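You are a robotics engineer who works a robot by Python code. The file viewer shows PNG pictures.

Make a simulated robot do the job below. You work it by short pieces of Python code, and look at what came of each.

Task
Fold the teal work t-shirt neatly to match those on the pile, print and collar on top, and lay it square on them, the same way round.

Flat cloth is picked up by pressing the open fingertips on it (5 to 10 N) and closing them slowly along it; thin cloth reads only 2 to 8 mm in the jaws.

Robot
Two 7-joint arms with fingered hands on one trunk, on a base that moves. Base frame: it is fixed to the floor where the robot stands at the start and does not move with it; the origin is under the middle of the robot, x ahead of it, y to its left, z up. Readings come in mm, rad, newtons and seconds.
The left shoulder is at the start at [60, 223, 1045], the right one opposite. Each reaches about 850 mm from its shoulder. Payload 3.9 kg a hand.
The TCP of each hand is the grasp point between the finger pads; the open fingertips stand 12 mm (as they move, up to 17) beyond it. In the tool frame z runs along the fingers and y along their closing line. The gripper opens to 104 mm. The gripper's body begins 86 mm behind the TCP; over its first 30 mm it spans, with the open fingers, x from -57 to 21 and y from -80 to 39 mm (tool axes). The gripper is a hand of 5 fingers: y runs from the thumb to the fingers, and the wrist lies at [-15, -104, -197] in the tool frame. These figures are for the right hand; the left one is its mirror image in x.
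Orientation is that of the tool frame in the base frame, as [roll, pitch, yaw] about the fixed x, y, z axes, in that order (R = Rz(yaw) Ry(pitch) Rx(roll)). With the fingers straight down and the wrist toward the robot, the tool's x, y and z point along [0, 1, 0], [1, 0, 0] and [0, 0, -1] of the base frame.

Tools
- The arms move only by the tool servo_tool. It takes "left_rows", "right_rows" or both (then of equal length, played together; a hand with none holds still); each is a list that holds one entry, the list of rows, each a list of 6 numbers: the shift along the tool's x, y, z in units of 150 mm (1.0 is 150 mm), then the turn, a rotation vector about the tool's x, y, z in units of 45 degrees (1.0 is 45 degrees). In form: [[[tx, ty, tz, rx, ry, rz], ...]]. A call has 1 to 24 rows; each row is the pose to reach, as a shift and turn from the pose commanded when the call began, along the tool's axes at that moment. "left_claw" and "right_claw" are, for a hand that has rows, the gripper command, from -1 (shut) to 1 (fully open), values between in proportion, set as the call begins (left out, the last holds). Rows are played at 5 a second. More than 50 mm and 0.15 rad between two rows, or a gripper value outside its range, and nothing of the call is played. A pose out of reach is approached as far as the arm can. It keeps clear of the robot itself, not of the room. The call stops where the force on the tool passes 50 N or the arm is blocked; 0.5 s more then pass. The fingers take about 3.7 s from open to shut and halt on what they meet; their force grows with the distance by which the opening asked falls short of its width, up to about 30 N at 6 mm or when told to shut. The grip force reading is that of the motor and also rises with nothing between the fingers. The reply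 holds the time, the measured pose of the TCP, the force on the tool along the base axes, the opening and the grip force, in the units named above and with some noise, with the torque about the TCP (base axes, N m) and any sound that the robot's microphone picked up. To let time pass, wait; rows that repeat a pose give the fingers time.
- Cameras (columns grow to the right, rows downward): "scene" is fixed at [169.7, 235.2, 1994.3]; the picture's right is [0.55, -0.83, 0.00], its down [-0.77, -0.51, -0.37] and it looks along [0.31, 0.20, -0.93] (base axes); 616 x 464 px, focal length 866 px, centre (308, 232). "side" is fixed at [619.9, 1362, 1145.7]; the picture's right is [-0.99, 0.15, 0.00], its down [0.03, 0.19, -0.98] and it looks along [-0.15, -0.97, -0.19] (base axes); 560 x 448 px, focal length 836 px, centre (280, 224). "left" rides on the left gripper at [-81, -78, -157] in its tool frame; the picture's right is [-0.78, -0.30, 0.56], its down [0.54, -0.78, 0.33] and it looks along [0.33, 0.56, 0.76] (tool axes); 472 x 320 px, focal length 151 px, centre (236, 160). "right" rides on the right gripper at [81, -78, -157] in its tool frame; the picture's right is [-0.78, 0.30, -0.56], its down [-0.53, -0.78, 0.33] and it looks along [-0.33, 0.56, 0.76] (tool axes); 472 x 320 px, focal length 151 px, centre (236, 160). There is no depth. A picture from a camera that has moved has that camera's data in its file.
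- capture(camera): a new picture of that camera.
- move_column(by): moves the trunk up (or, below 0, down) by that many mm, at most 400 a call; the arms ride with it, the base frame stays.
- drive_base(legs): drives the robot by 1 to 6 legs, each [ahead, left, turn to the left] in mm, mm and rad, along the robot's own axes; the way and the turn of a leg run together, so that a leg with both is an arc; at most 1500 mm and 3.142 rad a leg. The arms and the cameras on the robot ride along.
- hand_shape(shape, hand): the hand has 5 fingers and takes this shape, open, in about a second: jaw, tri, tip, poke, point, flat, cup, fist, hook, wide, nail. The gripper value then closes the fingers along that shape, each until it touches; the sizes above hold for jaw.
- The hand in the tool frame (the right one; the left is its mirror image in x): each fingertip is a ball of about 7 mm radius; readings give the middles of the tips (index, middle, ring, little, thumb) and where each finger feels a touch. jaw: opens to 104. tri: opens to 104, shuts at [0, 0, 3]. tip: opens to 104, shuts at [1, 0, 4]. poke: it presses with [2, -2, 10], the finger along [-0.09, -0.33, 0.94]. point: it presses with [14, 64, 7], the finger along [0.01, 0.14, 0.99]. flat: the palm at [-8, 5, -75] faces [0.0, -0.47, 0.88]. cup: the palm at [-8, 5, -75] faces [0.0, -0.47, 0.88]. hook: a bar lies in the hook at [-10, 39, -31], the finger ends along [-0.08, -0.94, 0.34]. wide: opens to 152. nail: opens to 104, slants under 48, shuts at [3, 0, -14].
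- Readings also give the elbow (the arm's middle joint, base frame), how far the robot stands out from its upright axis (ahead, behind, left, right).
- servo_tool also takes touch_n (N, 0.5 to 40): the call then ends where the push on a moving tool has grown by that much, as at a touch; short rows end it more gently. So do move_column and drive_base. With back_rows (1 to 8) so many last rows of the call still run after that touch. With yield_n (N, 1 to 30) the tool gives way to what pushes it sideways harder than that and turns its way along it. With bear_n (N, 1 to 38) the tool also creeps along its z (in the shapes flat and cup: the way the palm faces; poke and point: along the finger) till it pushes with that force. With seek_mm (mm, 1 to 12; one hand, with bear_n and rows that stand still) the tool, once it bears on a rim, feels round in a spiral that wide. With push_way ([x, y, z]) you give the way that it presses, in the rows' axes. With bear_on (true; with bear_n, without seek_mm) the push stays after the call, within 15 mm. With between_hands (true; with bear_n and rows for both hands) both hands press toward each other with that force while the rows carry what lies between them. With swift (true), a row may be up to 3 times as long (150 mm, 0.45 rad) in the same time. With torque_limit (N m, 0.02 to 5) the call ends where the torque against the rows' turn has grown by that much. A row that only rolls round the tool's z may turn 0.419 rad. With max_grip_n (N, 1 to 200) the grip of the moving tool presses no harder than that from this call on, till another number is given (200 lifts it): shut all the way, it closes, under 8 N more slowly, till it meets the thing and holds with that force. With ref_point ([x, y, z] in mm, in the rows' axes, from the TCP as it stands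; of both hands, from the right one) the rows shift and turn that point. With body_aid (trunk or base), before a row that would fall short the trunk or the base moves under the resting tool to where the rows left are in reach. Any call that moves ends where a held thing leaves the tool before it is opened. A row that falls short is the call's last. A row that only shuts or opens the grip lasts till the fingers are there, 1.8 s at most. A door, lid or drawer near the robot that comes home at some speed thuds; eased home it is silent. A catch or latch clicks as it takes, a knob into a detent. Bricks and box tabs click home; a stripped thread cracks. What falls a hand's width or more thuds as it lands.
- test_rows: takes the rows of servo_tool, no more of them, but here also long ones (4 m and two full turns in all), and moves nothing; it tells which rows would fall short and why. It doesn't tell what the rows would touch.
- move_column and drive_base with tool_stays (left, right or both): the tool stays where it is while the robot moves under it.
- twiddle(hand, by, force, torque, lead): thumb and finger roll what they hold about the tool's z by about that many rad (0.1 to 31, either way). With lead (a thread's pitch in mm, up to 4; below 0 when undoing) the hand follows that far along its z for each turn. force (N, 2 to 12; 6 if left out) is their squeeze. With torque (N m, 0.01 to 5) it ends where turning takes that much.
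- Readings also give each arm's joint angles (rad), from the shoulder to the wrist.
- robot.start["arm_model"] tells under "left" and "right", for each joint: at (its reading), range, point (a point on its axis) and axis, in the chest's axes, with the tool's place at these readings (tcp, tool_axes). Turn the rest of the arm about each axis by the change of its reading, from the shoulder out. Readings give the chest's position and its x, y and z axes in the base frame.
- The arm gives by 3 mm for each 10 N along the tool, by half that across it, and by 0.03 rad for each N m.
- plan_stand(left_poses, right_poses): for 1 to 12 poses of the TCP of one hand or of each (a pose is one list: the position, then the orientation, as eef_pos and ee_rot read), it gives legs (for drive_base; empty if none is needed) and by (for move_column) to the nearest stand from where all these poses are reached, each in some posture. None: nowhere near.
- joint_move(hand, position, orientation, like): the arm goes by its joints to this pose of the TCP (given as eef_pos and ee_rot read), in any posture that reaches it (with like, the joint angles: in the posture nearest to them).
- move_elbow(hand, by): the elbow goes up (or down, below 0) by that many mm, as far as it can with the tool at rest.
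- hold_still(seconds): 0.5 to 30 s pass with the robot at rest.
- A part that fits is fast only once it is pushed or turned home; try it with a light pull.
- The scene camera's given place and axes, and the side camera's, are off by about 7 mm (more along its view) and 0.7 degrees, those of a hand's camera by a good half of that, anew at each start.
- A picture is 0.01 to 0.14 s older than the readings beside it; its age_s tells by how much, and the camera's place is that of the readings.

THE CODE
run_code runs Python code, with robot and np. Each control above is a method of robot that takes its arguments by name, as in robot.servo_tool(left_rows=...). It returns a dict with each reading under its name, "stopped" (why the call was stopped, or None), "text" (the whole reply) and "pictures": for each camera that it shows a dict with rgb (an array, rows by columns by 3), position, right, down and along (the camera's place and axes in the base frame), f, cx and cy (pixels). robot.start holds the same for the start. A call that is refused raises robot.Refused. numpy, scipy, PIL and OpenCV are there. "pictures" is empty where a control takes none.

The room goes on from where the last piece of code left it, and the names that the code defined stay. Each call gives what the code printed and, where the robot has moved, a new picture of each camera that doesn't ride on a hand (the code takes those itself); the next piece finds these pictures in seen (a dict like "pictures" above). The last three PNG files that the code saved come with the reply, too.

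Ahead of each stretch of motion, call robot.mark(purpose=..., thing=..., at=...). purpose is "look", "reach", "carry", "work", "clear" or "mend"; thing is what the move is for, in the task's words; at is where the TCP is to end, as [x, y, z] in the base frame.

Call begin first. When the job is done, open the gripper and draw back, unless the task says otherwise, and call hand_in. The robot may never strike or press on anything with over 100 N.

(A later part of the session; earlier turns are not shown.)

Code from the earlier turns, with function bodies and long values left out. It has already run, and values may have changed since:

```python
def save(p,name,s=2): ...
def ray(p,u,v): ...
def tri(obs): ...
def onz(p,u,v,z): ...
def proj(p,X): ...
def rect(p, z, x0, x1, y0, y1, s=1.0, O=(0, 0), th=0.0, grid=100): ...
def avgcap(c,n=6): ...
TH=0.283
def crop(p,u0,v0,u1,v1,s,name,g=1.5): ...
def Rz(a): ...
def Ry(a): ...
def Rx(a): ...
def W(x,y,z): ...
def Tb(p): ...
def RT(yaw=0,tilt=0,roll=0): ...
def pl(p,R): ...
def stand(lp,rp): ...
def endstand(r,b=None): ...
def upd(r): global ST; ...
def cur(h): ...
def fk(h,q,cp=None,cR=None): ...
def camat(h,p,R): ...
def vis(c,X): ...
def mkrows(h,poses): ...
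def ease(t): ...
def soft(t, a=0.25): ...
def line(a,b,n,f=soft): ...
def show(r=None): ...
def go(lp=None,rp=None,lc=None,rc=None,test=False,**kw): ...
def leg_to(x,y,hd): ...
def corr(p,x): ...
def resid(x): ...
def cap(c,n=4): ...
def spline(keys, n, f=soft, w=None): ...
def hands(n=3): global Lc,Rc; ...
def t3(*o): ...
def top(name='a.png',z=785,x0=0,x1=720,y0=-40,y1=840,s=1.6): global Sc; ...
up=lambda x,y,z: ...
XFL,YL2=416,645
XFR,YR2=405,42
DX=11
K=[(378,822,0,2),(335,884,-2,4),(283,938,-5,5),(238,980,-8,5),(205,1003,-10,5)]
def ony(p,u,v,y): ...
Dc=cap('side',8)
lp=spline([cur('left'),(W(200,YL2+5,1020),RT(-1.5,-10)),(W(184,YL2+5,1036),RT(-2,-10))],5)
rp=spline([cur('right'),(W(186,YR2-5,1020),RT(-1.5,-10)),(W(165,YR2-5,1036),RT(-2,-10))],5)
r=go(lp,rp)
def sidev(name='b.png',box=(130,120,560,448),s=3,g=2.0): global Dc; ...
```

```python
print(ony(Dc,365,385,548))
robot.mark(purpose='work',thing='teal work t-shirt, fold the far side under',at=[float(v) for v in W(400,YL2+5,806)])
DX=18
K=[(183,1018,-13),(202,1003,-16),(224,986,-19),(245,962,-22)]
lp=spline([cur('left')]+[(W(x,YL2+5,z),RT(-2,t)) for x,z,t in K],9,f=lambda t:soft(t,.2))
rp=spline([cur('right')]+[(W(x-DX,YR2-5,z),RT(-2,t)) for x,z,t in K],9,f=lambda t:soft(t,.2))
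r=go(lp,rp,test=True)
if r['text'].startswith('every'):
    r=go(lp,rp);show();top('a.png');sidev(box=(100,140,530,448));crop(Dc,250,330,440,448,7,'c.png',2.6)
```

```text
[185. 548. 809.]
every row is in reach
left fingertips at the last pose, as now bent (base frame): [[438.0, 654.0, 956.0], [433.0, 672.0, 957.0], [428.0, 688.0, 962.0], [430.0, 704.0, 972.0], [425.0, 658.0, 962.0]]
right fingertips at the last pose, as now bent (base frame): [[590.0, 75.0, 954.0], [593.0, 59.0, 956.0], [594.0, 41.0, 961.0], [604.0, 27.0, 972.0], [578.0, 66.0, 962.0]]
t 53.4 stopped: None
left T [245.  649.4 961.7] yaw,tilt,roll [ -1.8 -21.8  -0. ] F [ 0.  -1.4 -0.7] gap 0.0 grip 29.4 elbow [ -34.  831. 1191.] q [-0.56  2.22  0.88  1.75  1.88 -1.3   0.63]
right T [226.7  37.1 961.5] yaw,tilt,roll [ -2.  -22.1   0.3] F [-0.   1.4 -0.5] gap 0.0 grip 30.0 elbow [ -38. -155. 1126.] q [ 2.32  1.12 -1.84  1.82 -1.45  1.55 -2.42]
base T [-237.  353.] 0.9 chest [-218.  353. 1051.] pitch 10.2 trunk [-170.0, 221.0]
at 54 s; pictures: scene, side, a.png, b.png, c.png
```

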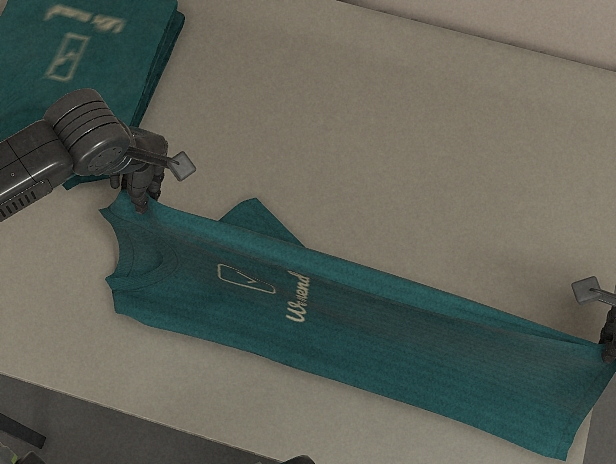

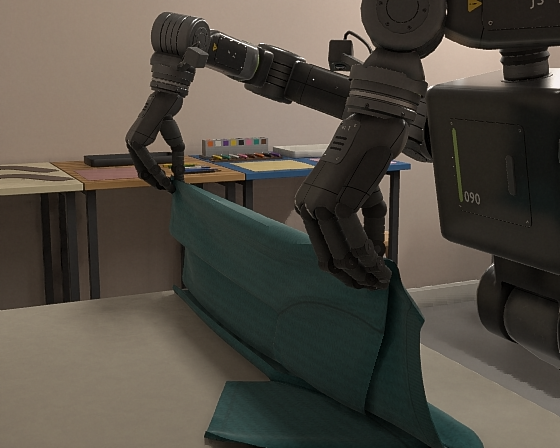

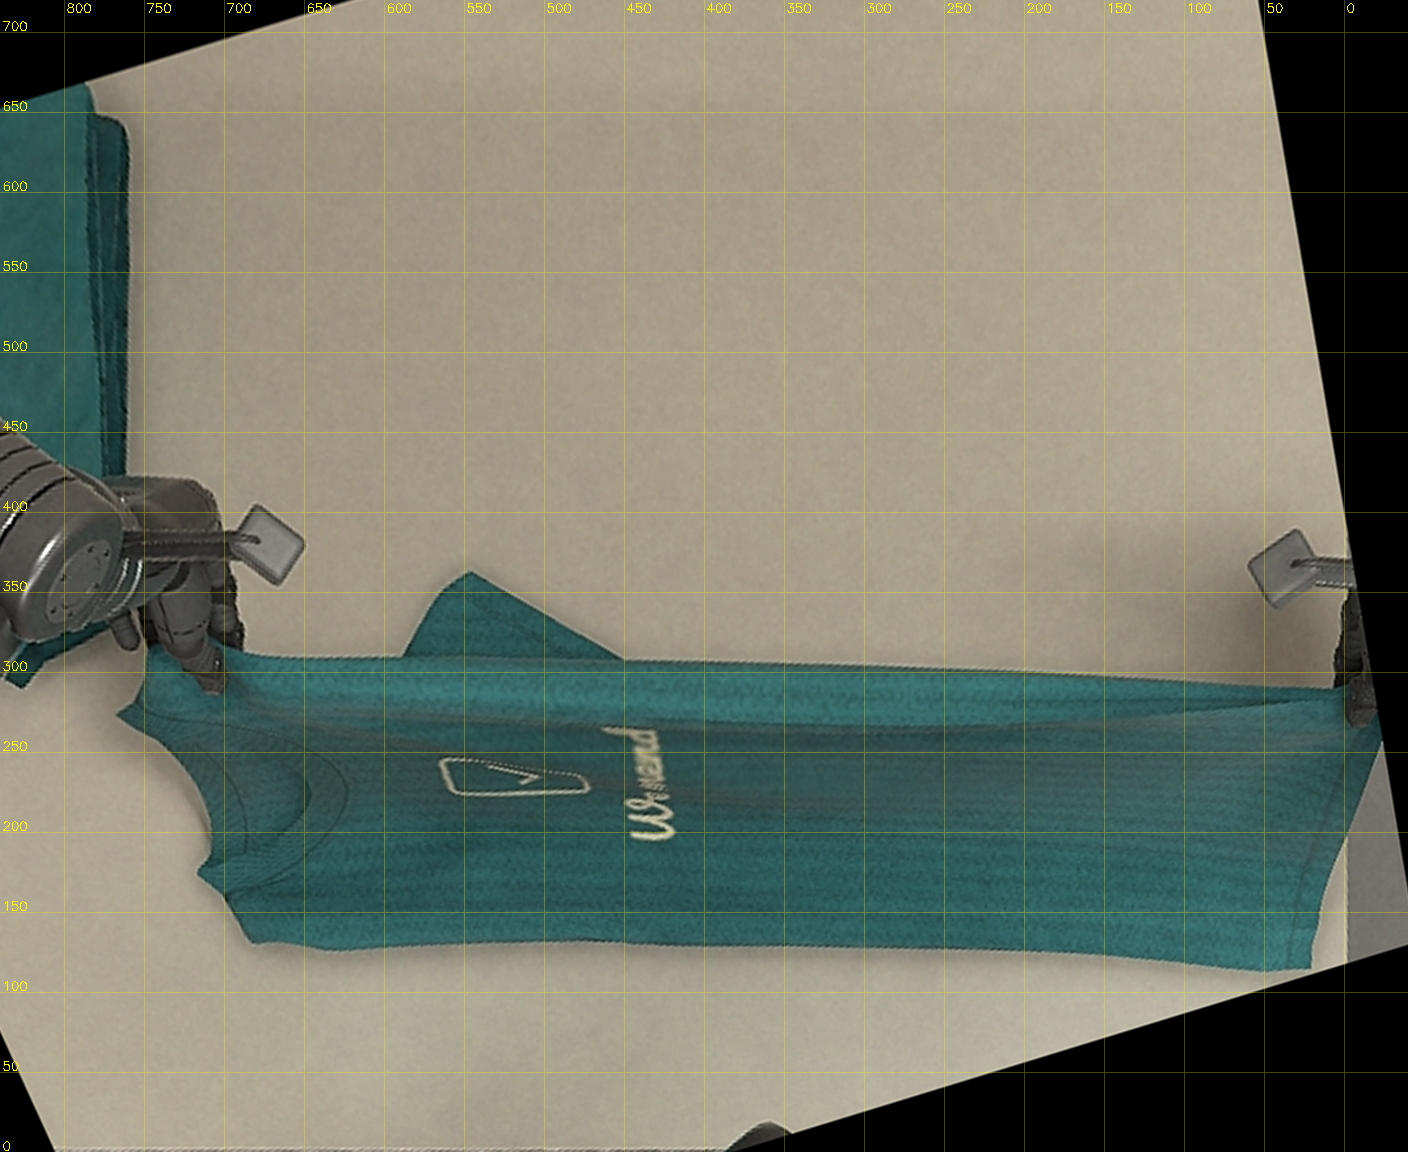

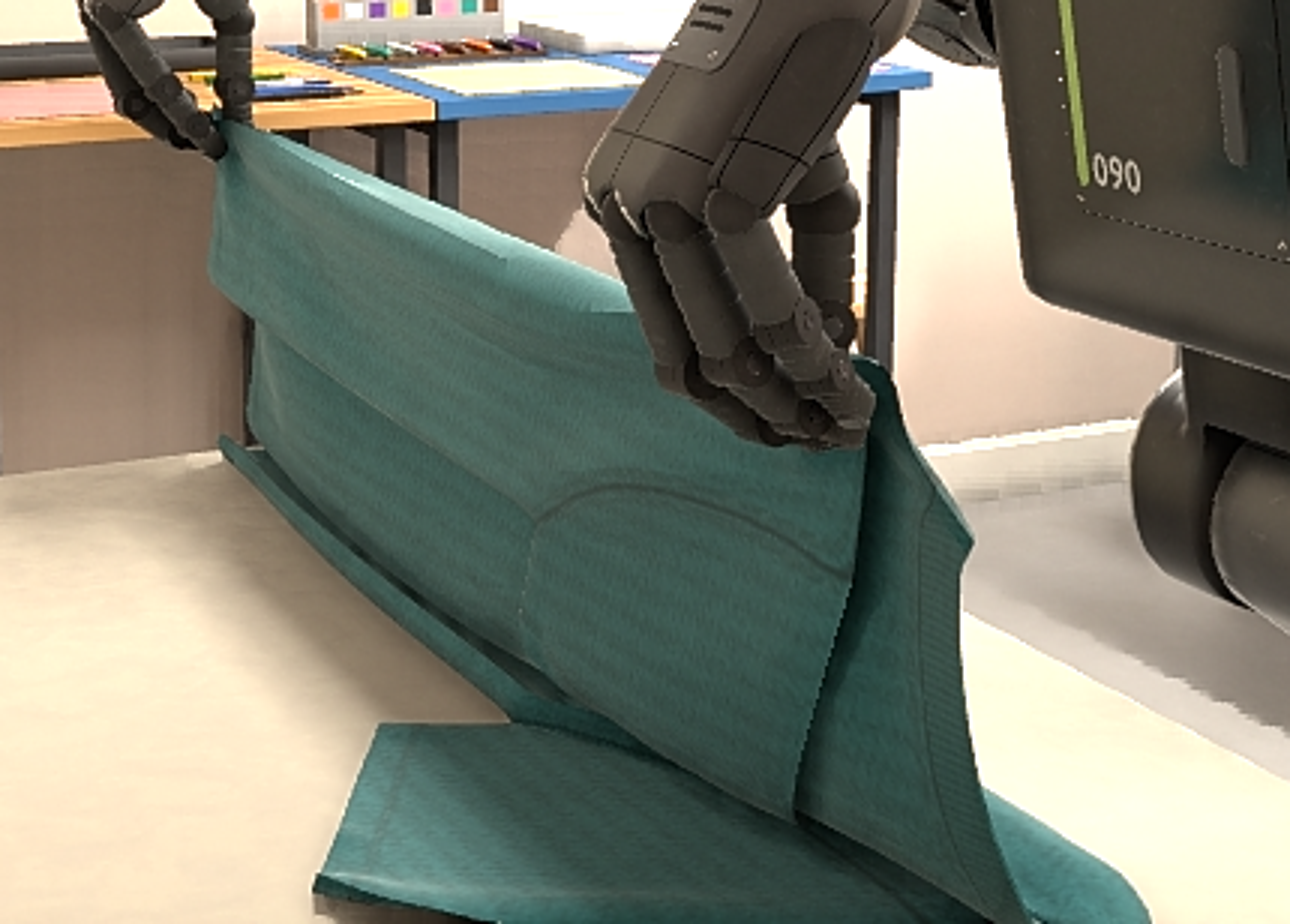

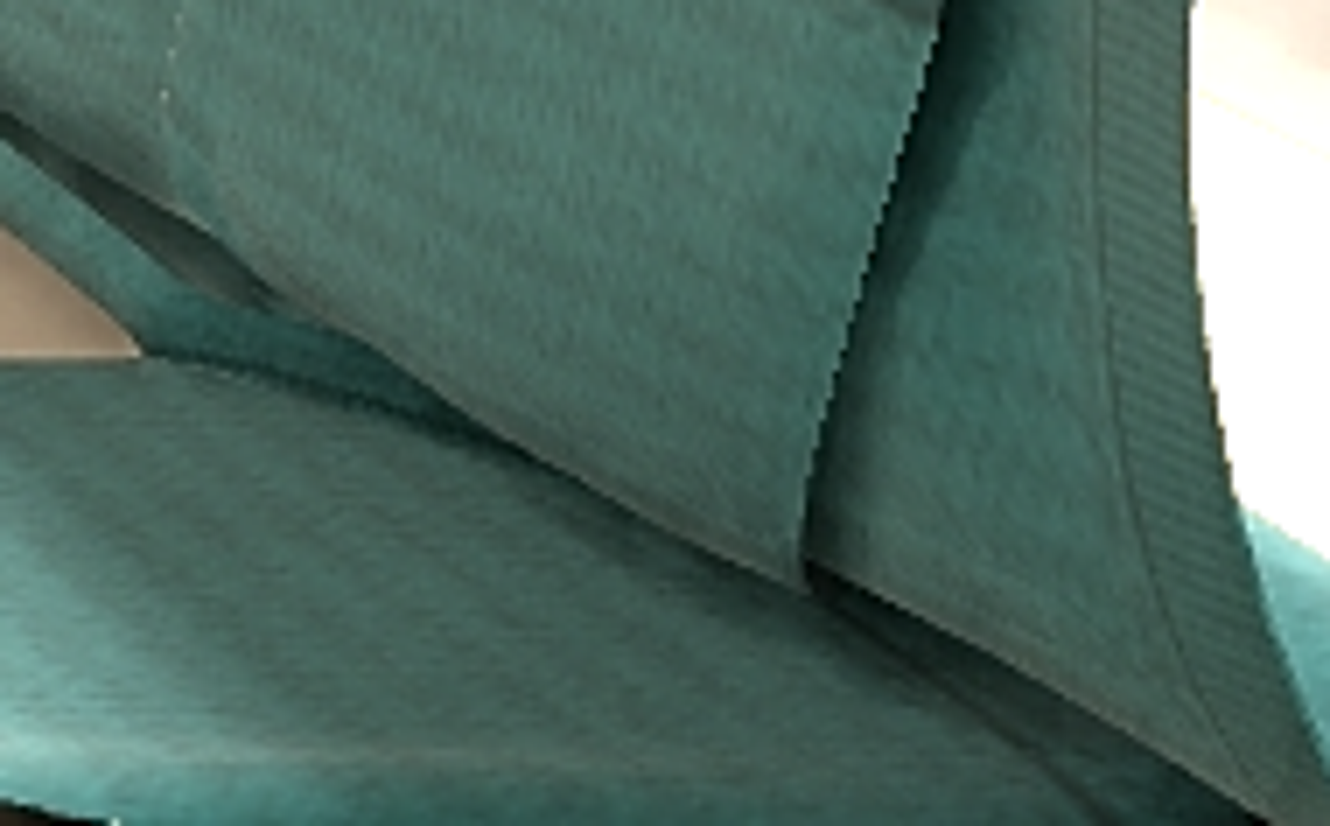

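```python
K=[(268,922,-24),(289,890,-26),(319,868,-26),(349,843,-26),(373,821,-26),(386,809,-26)]
lp=spline([cur('left')]+[(W(x,YL2+5,z),RT(-2,t)) for x,z,t in K],14,f=lambda t:soft(t,.2))
rp=spline([cur('right')]+[(W(x-DX,YR2-5,z),RT(-2,t)) for x,z,t in K],14,f=lambda t:soft(t,.2))
r=go(lp,rp,test=True)
if r['text'].startswith('every'):
    r=go(lp,rp);show();top('a.png',z=792,x0=50,x1=550,s=1.7);sidev(box=(0,220,480,448));Rc=cap('right');crop(Rc,0,0,472,320,3,'c.png',1.5)
```

```text
every row is in reach
left fingertips at the last pose, as now bent (base frame): [[572.0, 693.0, 802.0], [567.0, 711.0, 803.0], [563.0, 726.0, 808.0], [566.0, 743.0, 818.0], [560.0, 697.0, 810.0]]
right fingertips at the last pose, as now bent (base frame): [[726.0, 114.0, 801.0], [728.0, 98.0, 803.0], [730.0, 80.0, 809.0], [741.0, 66.0, 819.0], [714.0, 104.0, 810.0]]
t 57.3 stopped: None
left T [385.  649.5 808.5] yaw,tilt,roll [ -2.2 -26.3  -0.3] F [-0.4 -1.1 -0.3] gap 0.0 grip 29.8 elbow [  92.  746. 1103.] q [-1.15  2.56  1.    1.04  1.92 -1.13  0.32]
right T [368.5  36.6 808.9] yaw,tilt,roll [ -2.1 -26.1  -0.4] F [0.  1.5 0. ] gap 0.0 grip 30.1 elbow [  75.  -76. 1078.] q [ 1.9   0.75 -1.9   1.18 -1.47  1.24 -2.68]
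base T [-237.  353.] 0.9 chest [-217.  353. 1052.] pitch 10.1 trunk [-170.0, 221.0]
at 57 s; pictures: scene, side, a.png, b.png, c.png
```

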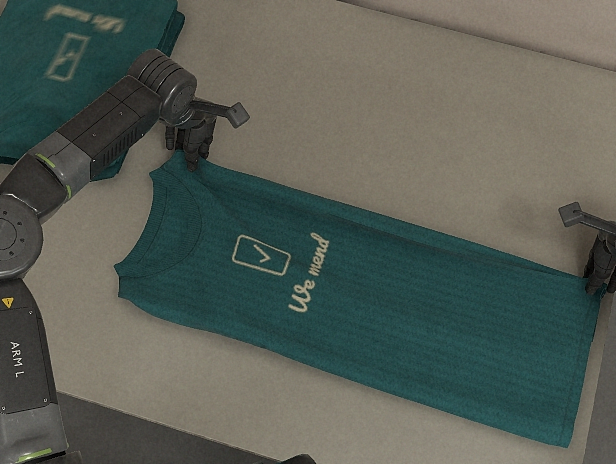

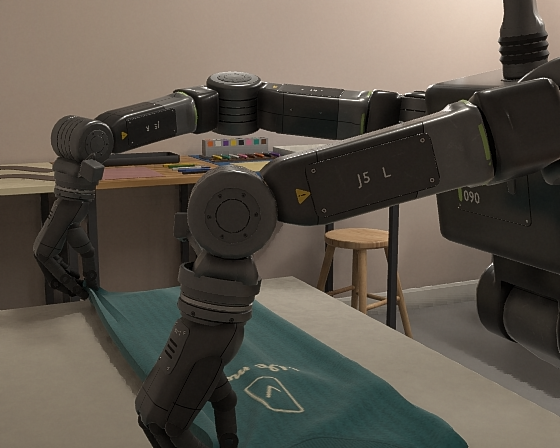

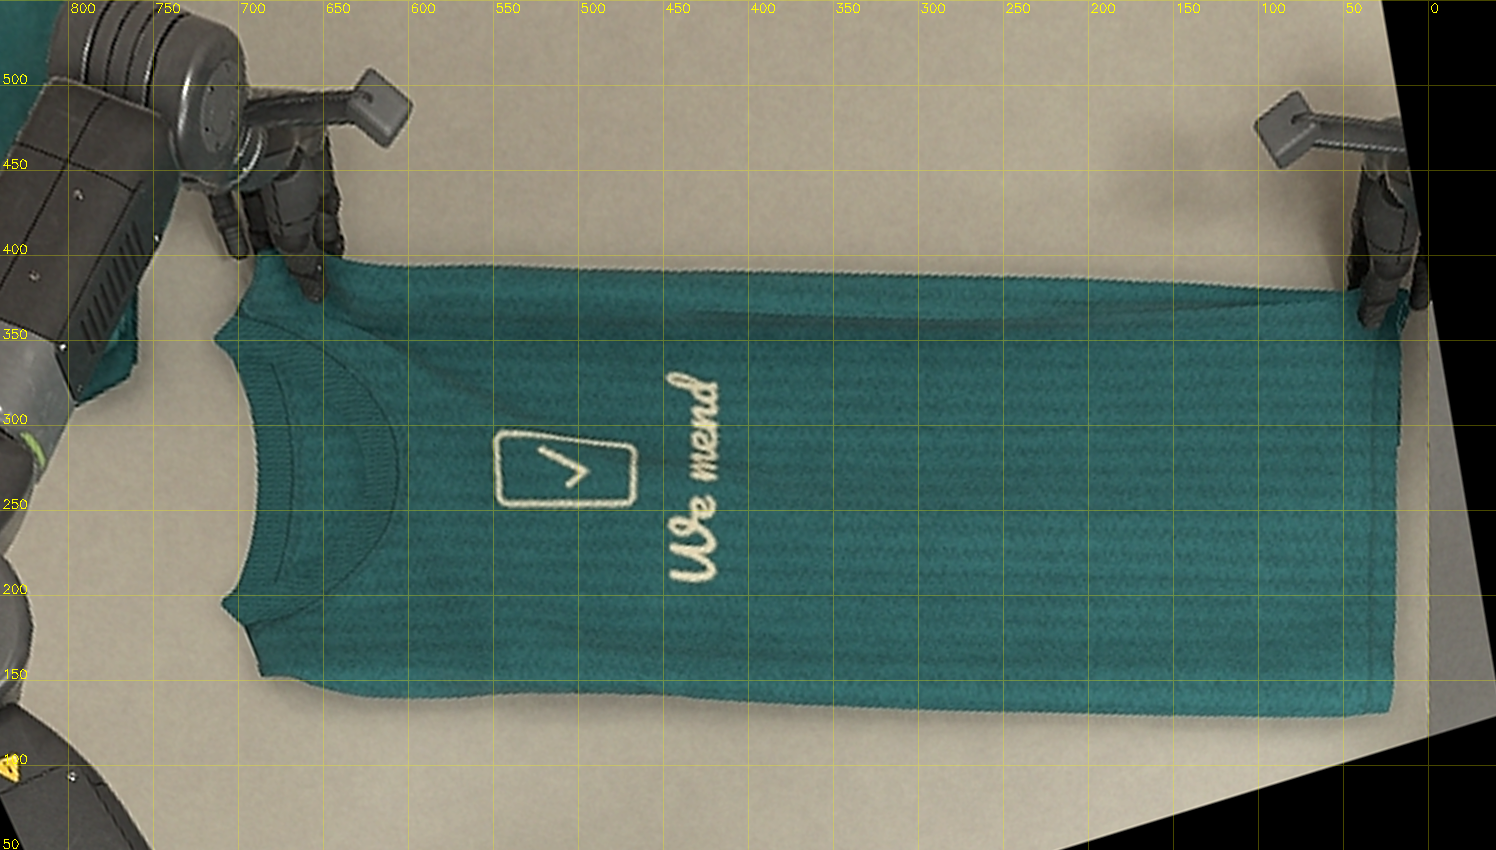

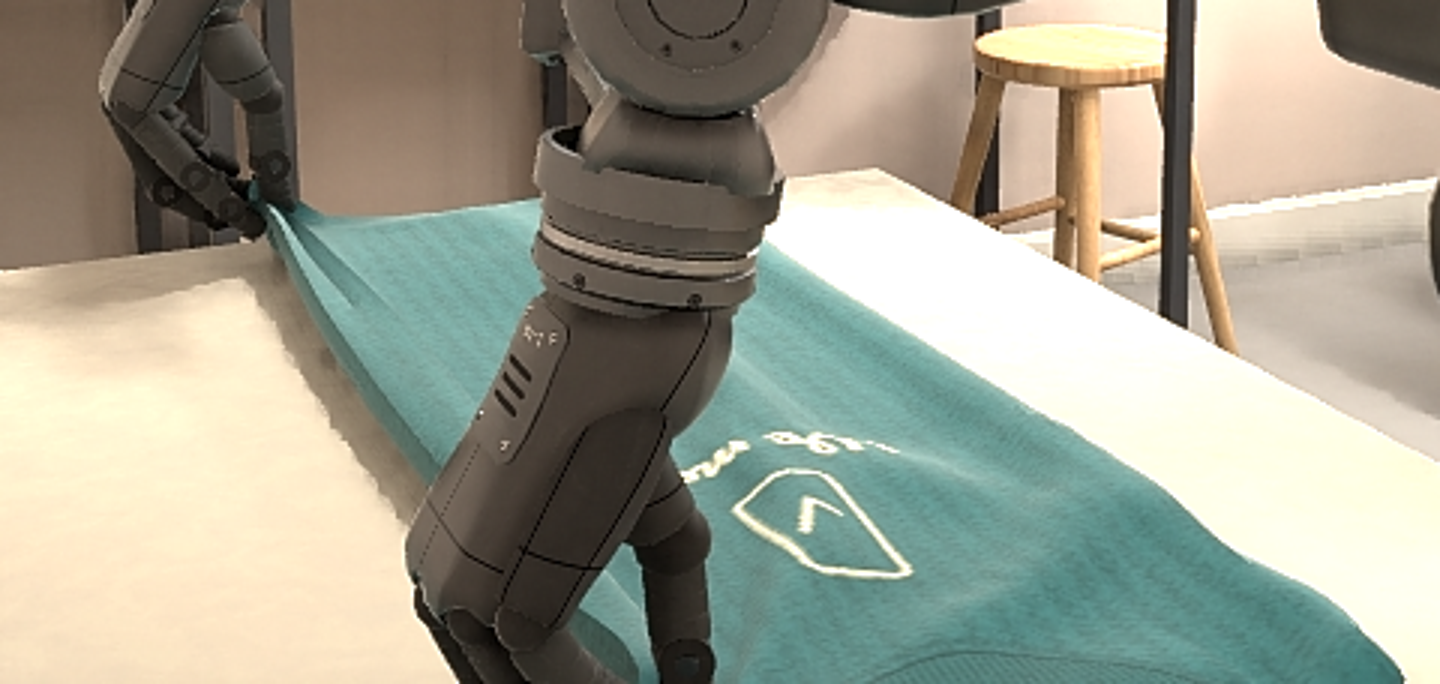

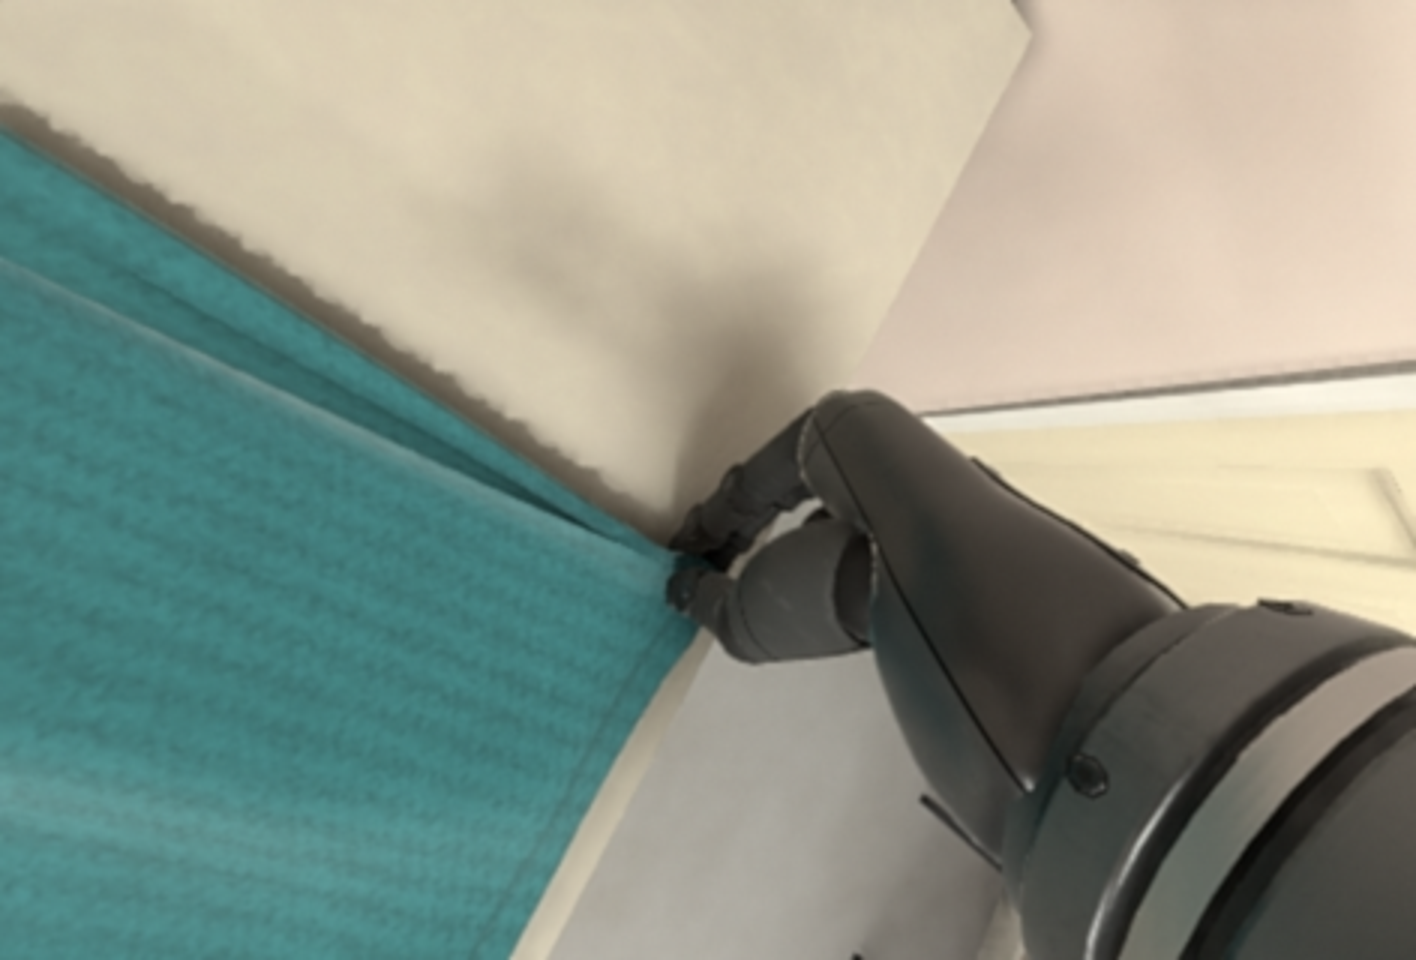

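```python
lp=line(cur('left'),(W(408,YL2+5,806),RT(-2,-26)),5)
rp=line(cur('right'),(W(408-DX+2,YR2-5,805),RT(-2,-26)),5)
r=go(lp,rp,test=True)
if r['text'].startswith('every'):
    r=go(lp,rp);show();top('a.png',z=792,x0=50,x1=550,s=1.7);sidev(box=(0,220,480,448));Lc=cap('left');crop(Lc,0,0,472,320,3,'c.png',1.7)
```

```text
left hand would fall short: row 2, 3, 4, 5 (row 2: joint 1, 2 at its end (1 is at the shoulder); short by 8.0 mm and 0.0 rad; another posture of the arm reaches the last pose; with body_aid the robot looks for a place from which the rows are in reach)
left fingertips at the last pose, as now bent (base frame): [[594.0, 699.0, 800.0], [589.0, 718.0, 801.0], [585.0, 733.0, 806.0], [588.0, 749.0, 816.0], [582.0, 704.0, 807.0]]
right fingertips at the last pose, as now bent (base frame): [[748.0, 121.0, 797.0], [751.0, 105.0, 799.0], [752.0, 87.0, 805.0], [763.0, 73.0, 815.0], [736.0, 111.0, 806.0]]
at 57 s; pictures: scene, side
```

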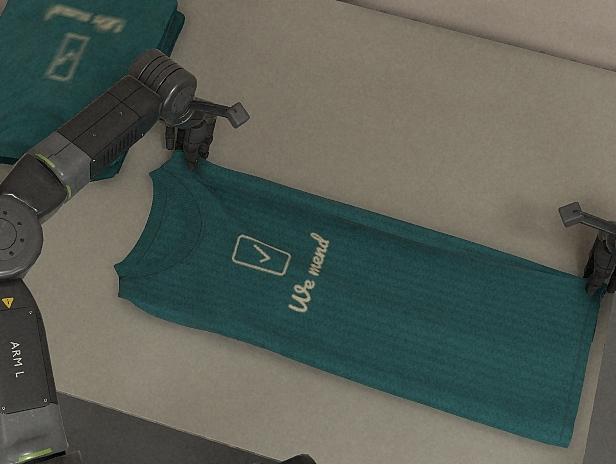

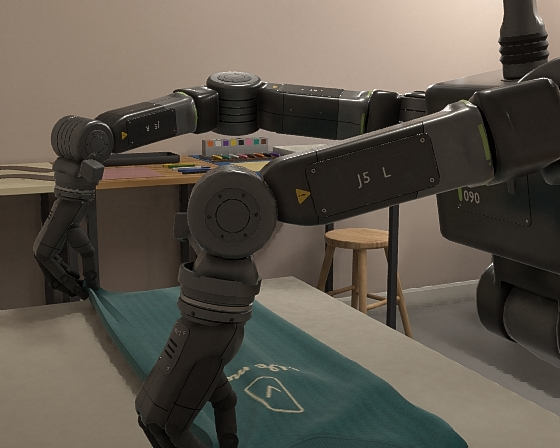

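```python
lp=line(cur('left'),(W(408,YL2+5,805),RT(-2,-19)),5)
rp=line(cur('right'),(W(408-DX+2,YR2-5,804),RT(-2,-21)),5)
r=go(lp,rp,test=True)
if r['text'].startswith('every'):
    r=go(lp,rp);show();top('a.png',z=792,x0=50,x1=550,s=1.7);sidev(box=(0,220,480,448));Lc=cap('left');crop(Lc,0,0,472,320,3,'c.png',1.7)
```

```text
every row is in reach
left fingertips at the last pose, as now bent (base frame): [[595.0, 700.0, 799.0], [590.0, 718.0, 800.0], [585.0, 733.0, 805.0], [587.0, 749.0, 816.0], [582.0, 704.0, 805.0]]
right fingertips at the last pose, as now bent (base frame): [[749.0, 121.0, 797.0], [751.0, 105.0, 798.0], [752.0, 87.0, 804.0], [762.0, 73.0, 814.0], [736.0, 111.0, 804.0]]
t 58.9 stopped: None
left T [409.3 648.9 805. ] yaw,tilt,roll [ -2.  -19.3   0.3] F [-0.2 -1.2 -0.1] gap 0.0 grip 30.1 elbow [  91.  747. 1102.] q [-1.16  2.55  0.99  1.06  1.86 -1.    0.36]
right T [391.7  36.7 803.7] yaw,tilt,roll [ -1.9 -20.8   0.1] F [-0.1  1.5  0.1] gap 0.0 grip 29.9 elbow [  76.  -74. 1073.] q [ 1.88  0.74 -1.89  1.16 -1.52  1.15 -2.68]
base T [-237.  353.] 0.9 chest [-217.  353. 1052.] pitch 10.2 trunk [-170.0, 221.0]
at 59 s; pictures: scene, side, a.png, b.png, c.png
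```

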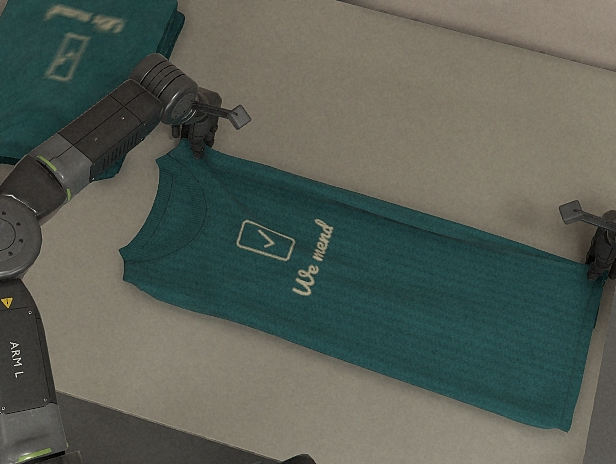

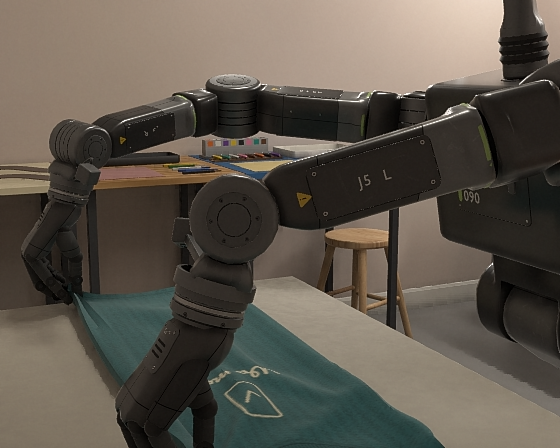

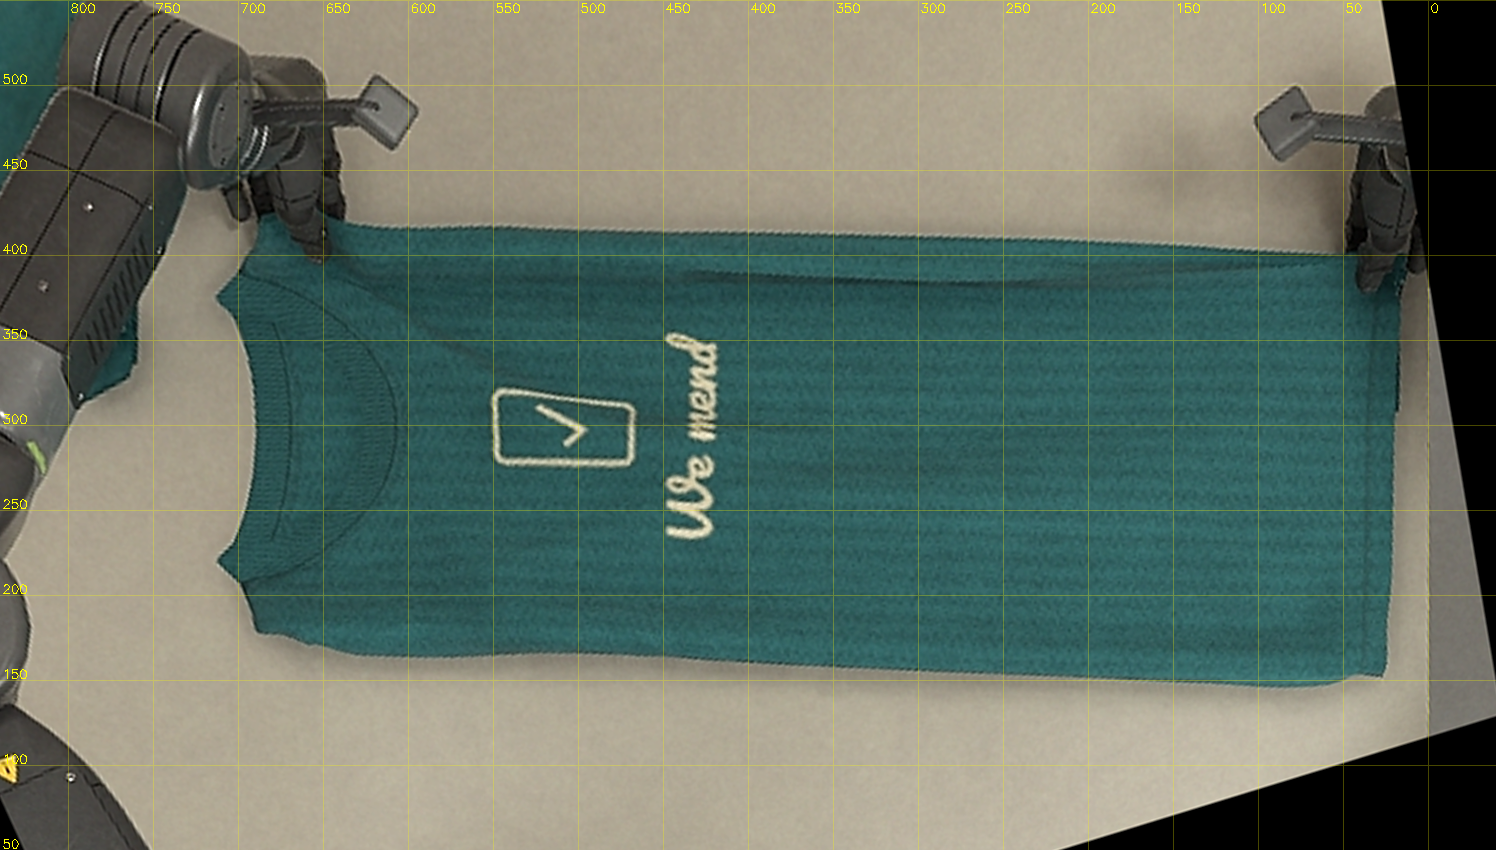

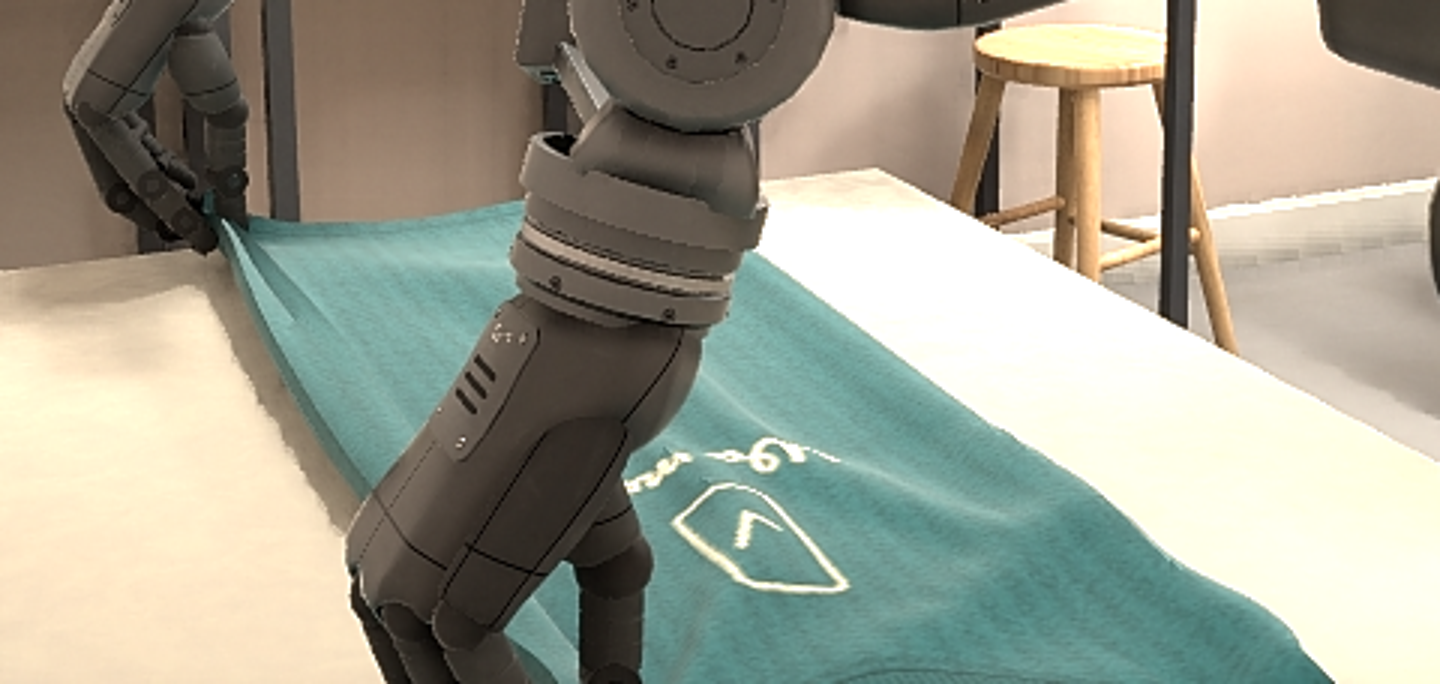

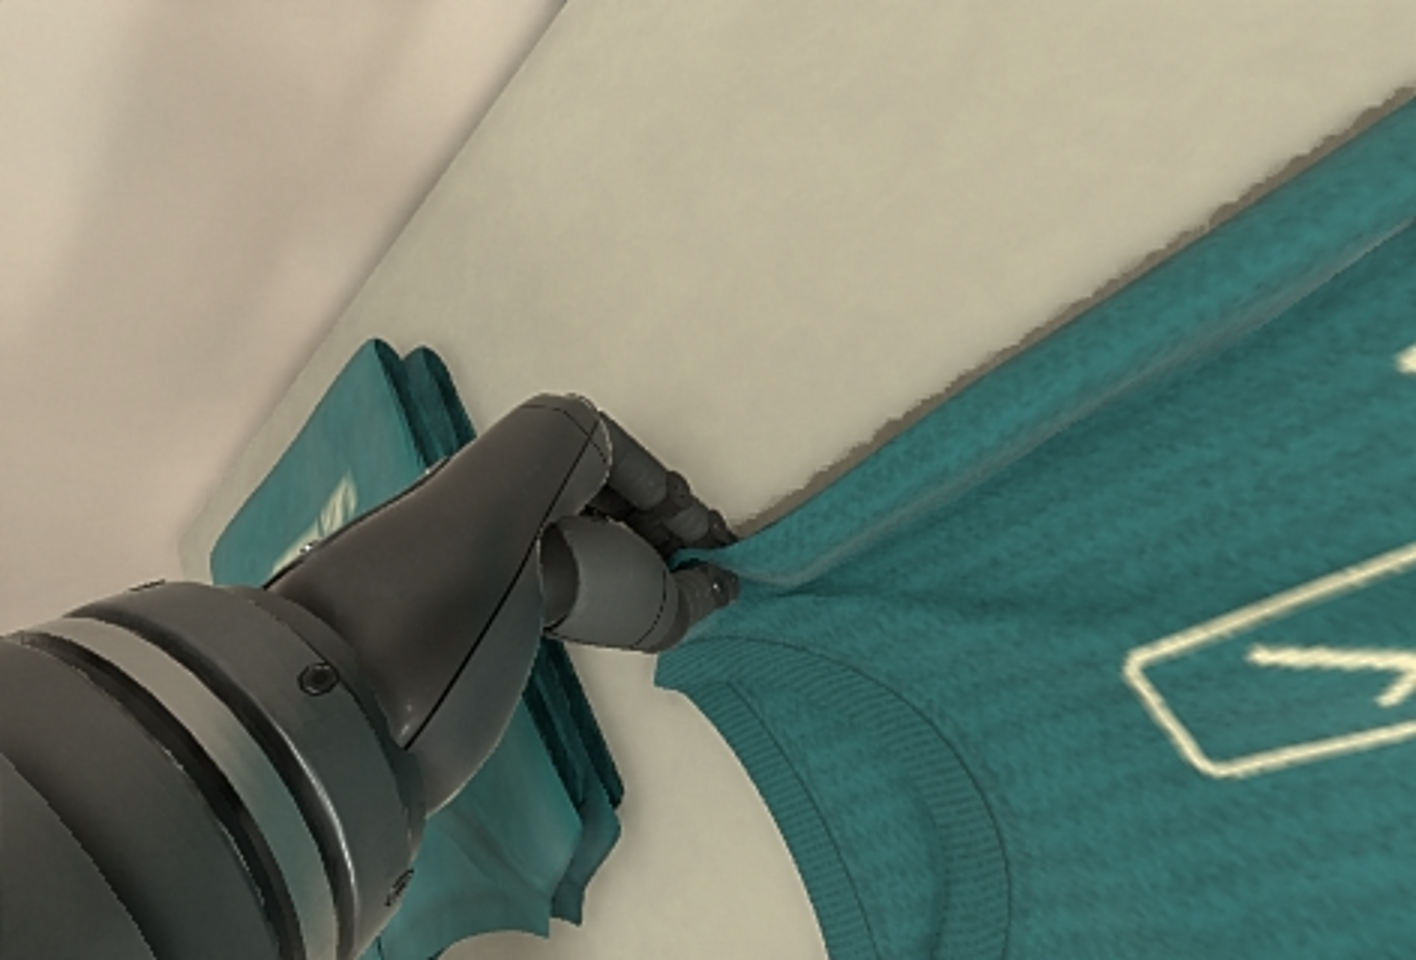

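```python
robot.mark(purpose='clear',thing='teal work t-shirt',at=[float(v) for v in W(410,YL2+8,885)])
pL,RL=cur('left');pR,RR_=cur('right')
def rel(p,R,t0,sy):
    return [(p,R),(p+up(1,0,1),RT(-2,t0+.5)),(p+up(3,0,2),RT(-2,t0+1.5)),(p+up(6,0,3),RT(-2,t0+3)),(p+up(9,0,4),RT(-2,t0+4))]+spline([(p+up(9,0,4),RT(-2,t0+4)),(p+up(14,2*sy,28),RT(-2,t0+8)),(p+up(5,2*sy,85),RT(-2,-4))],6)
lp=rel(pL,RL,-19.3,1);rp=rel(pR,RR_,-20.8,-1)
r=go(lp,rp,test=True)
if r['text'].startswith('every'):
    r=go(lp,rp,lc=-0.2,rc=-0.2);show();top('a.png',z=790,x0=50,x1=550,s=1.7);sidev(box=(0,220,480,448));Lc=cap('left');Rc=cap('right');crop(Lc,0,0,472,320,3,'c.png',1.7)
```

```text
every row is in reach
left fingertips at the last pose, as now bent (base frame): [[600.0, 703.0, 885.0], [595.0, 722.0, 886.0], [588.0, 737.0, 890.0], [587.0, 752.0, 902.0], [586.0, 707.0, 887.0]]
right fingertips at the last pose, as now bent (base frame): [[756.0, 121.0, 883.0], [758.0, 105.0, 884.0], [758.0, 86.0, 889.0], [765.0, 71.0, 901.0], [742.0, 111.0, 886.0]]
t 62.8 stopped: None
left T [413.7 651.7 889.9] yaw,tilt,roll [-2.2 -3.9 -0.3] F [ 0.1 -0.   0. ] gap 41.4 grip 0.0 elbow [  46.  789. 1149.] q [-0.94  2.4   0.95  1.36  1.66 -0.85  0.57]
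right T [397.5  34.7 889.2] yaw,tilt,roll [-2.  -4.2 -0.1] F [ 0.2 -0.2  0.1] gap 42.2 grip 0.0 elbow [  33. -113. 1108.] q [ 2.06  0.9  -1.9   1.46 -1.72  1.04 -2.47]
base T [-237.  353.] 0.9 chest [-217.  353. 1053.] pitch 10.1 trunk [-170.0, 221.0]
at 63 s; pictures: scene, side, a.png, b.png, c.png
```

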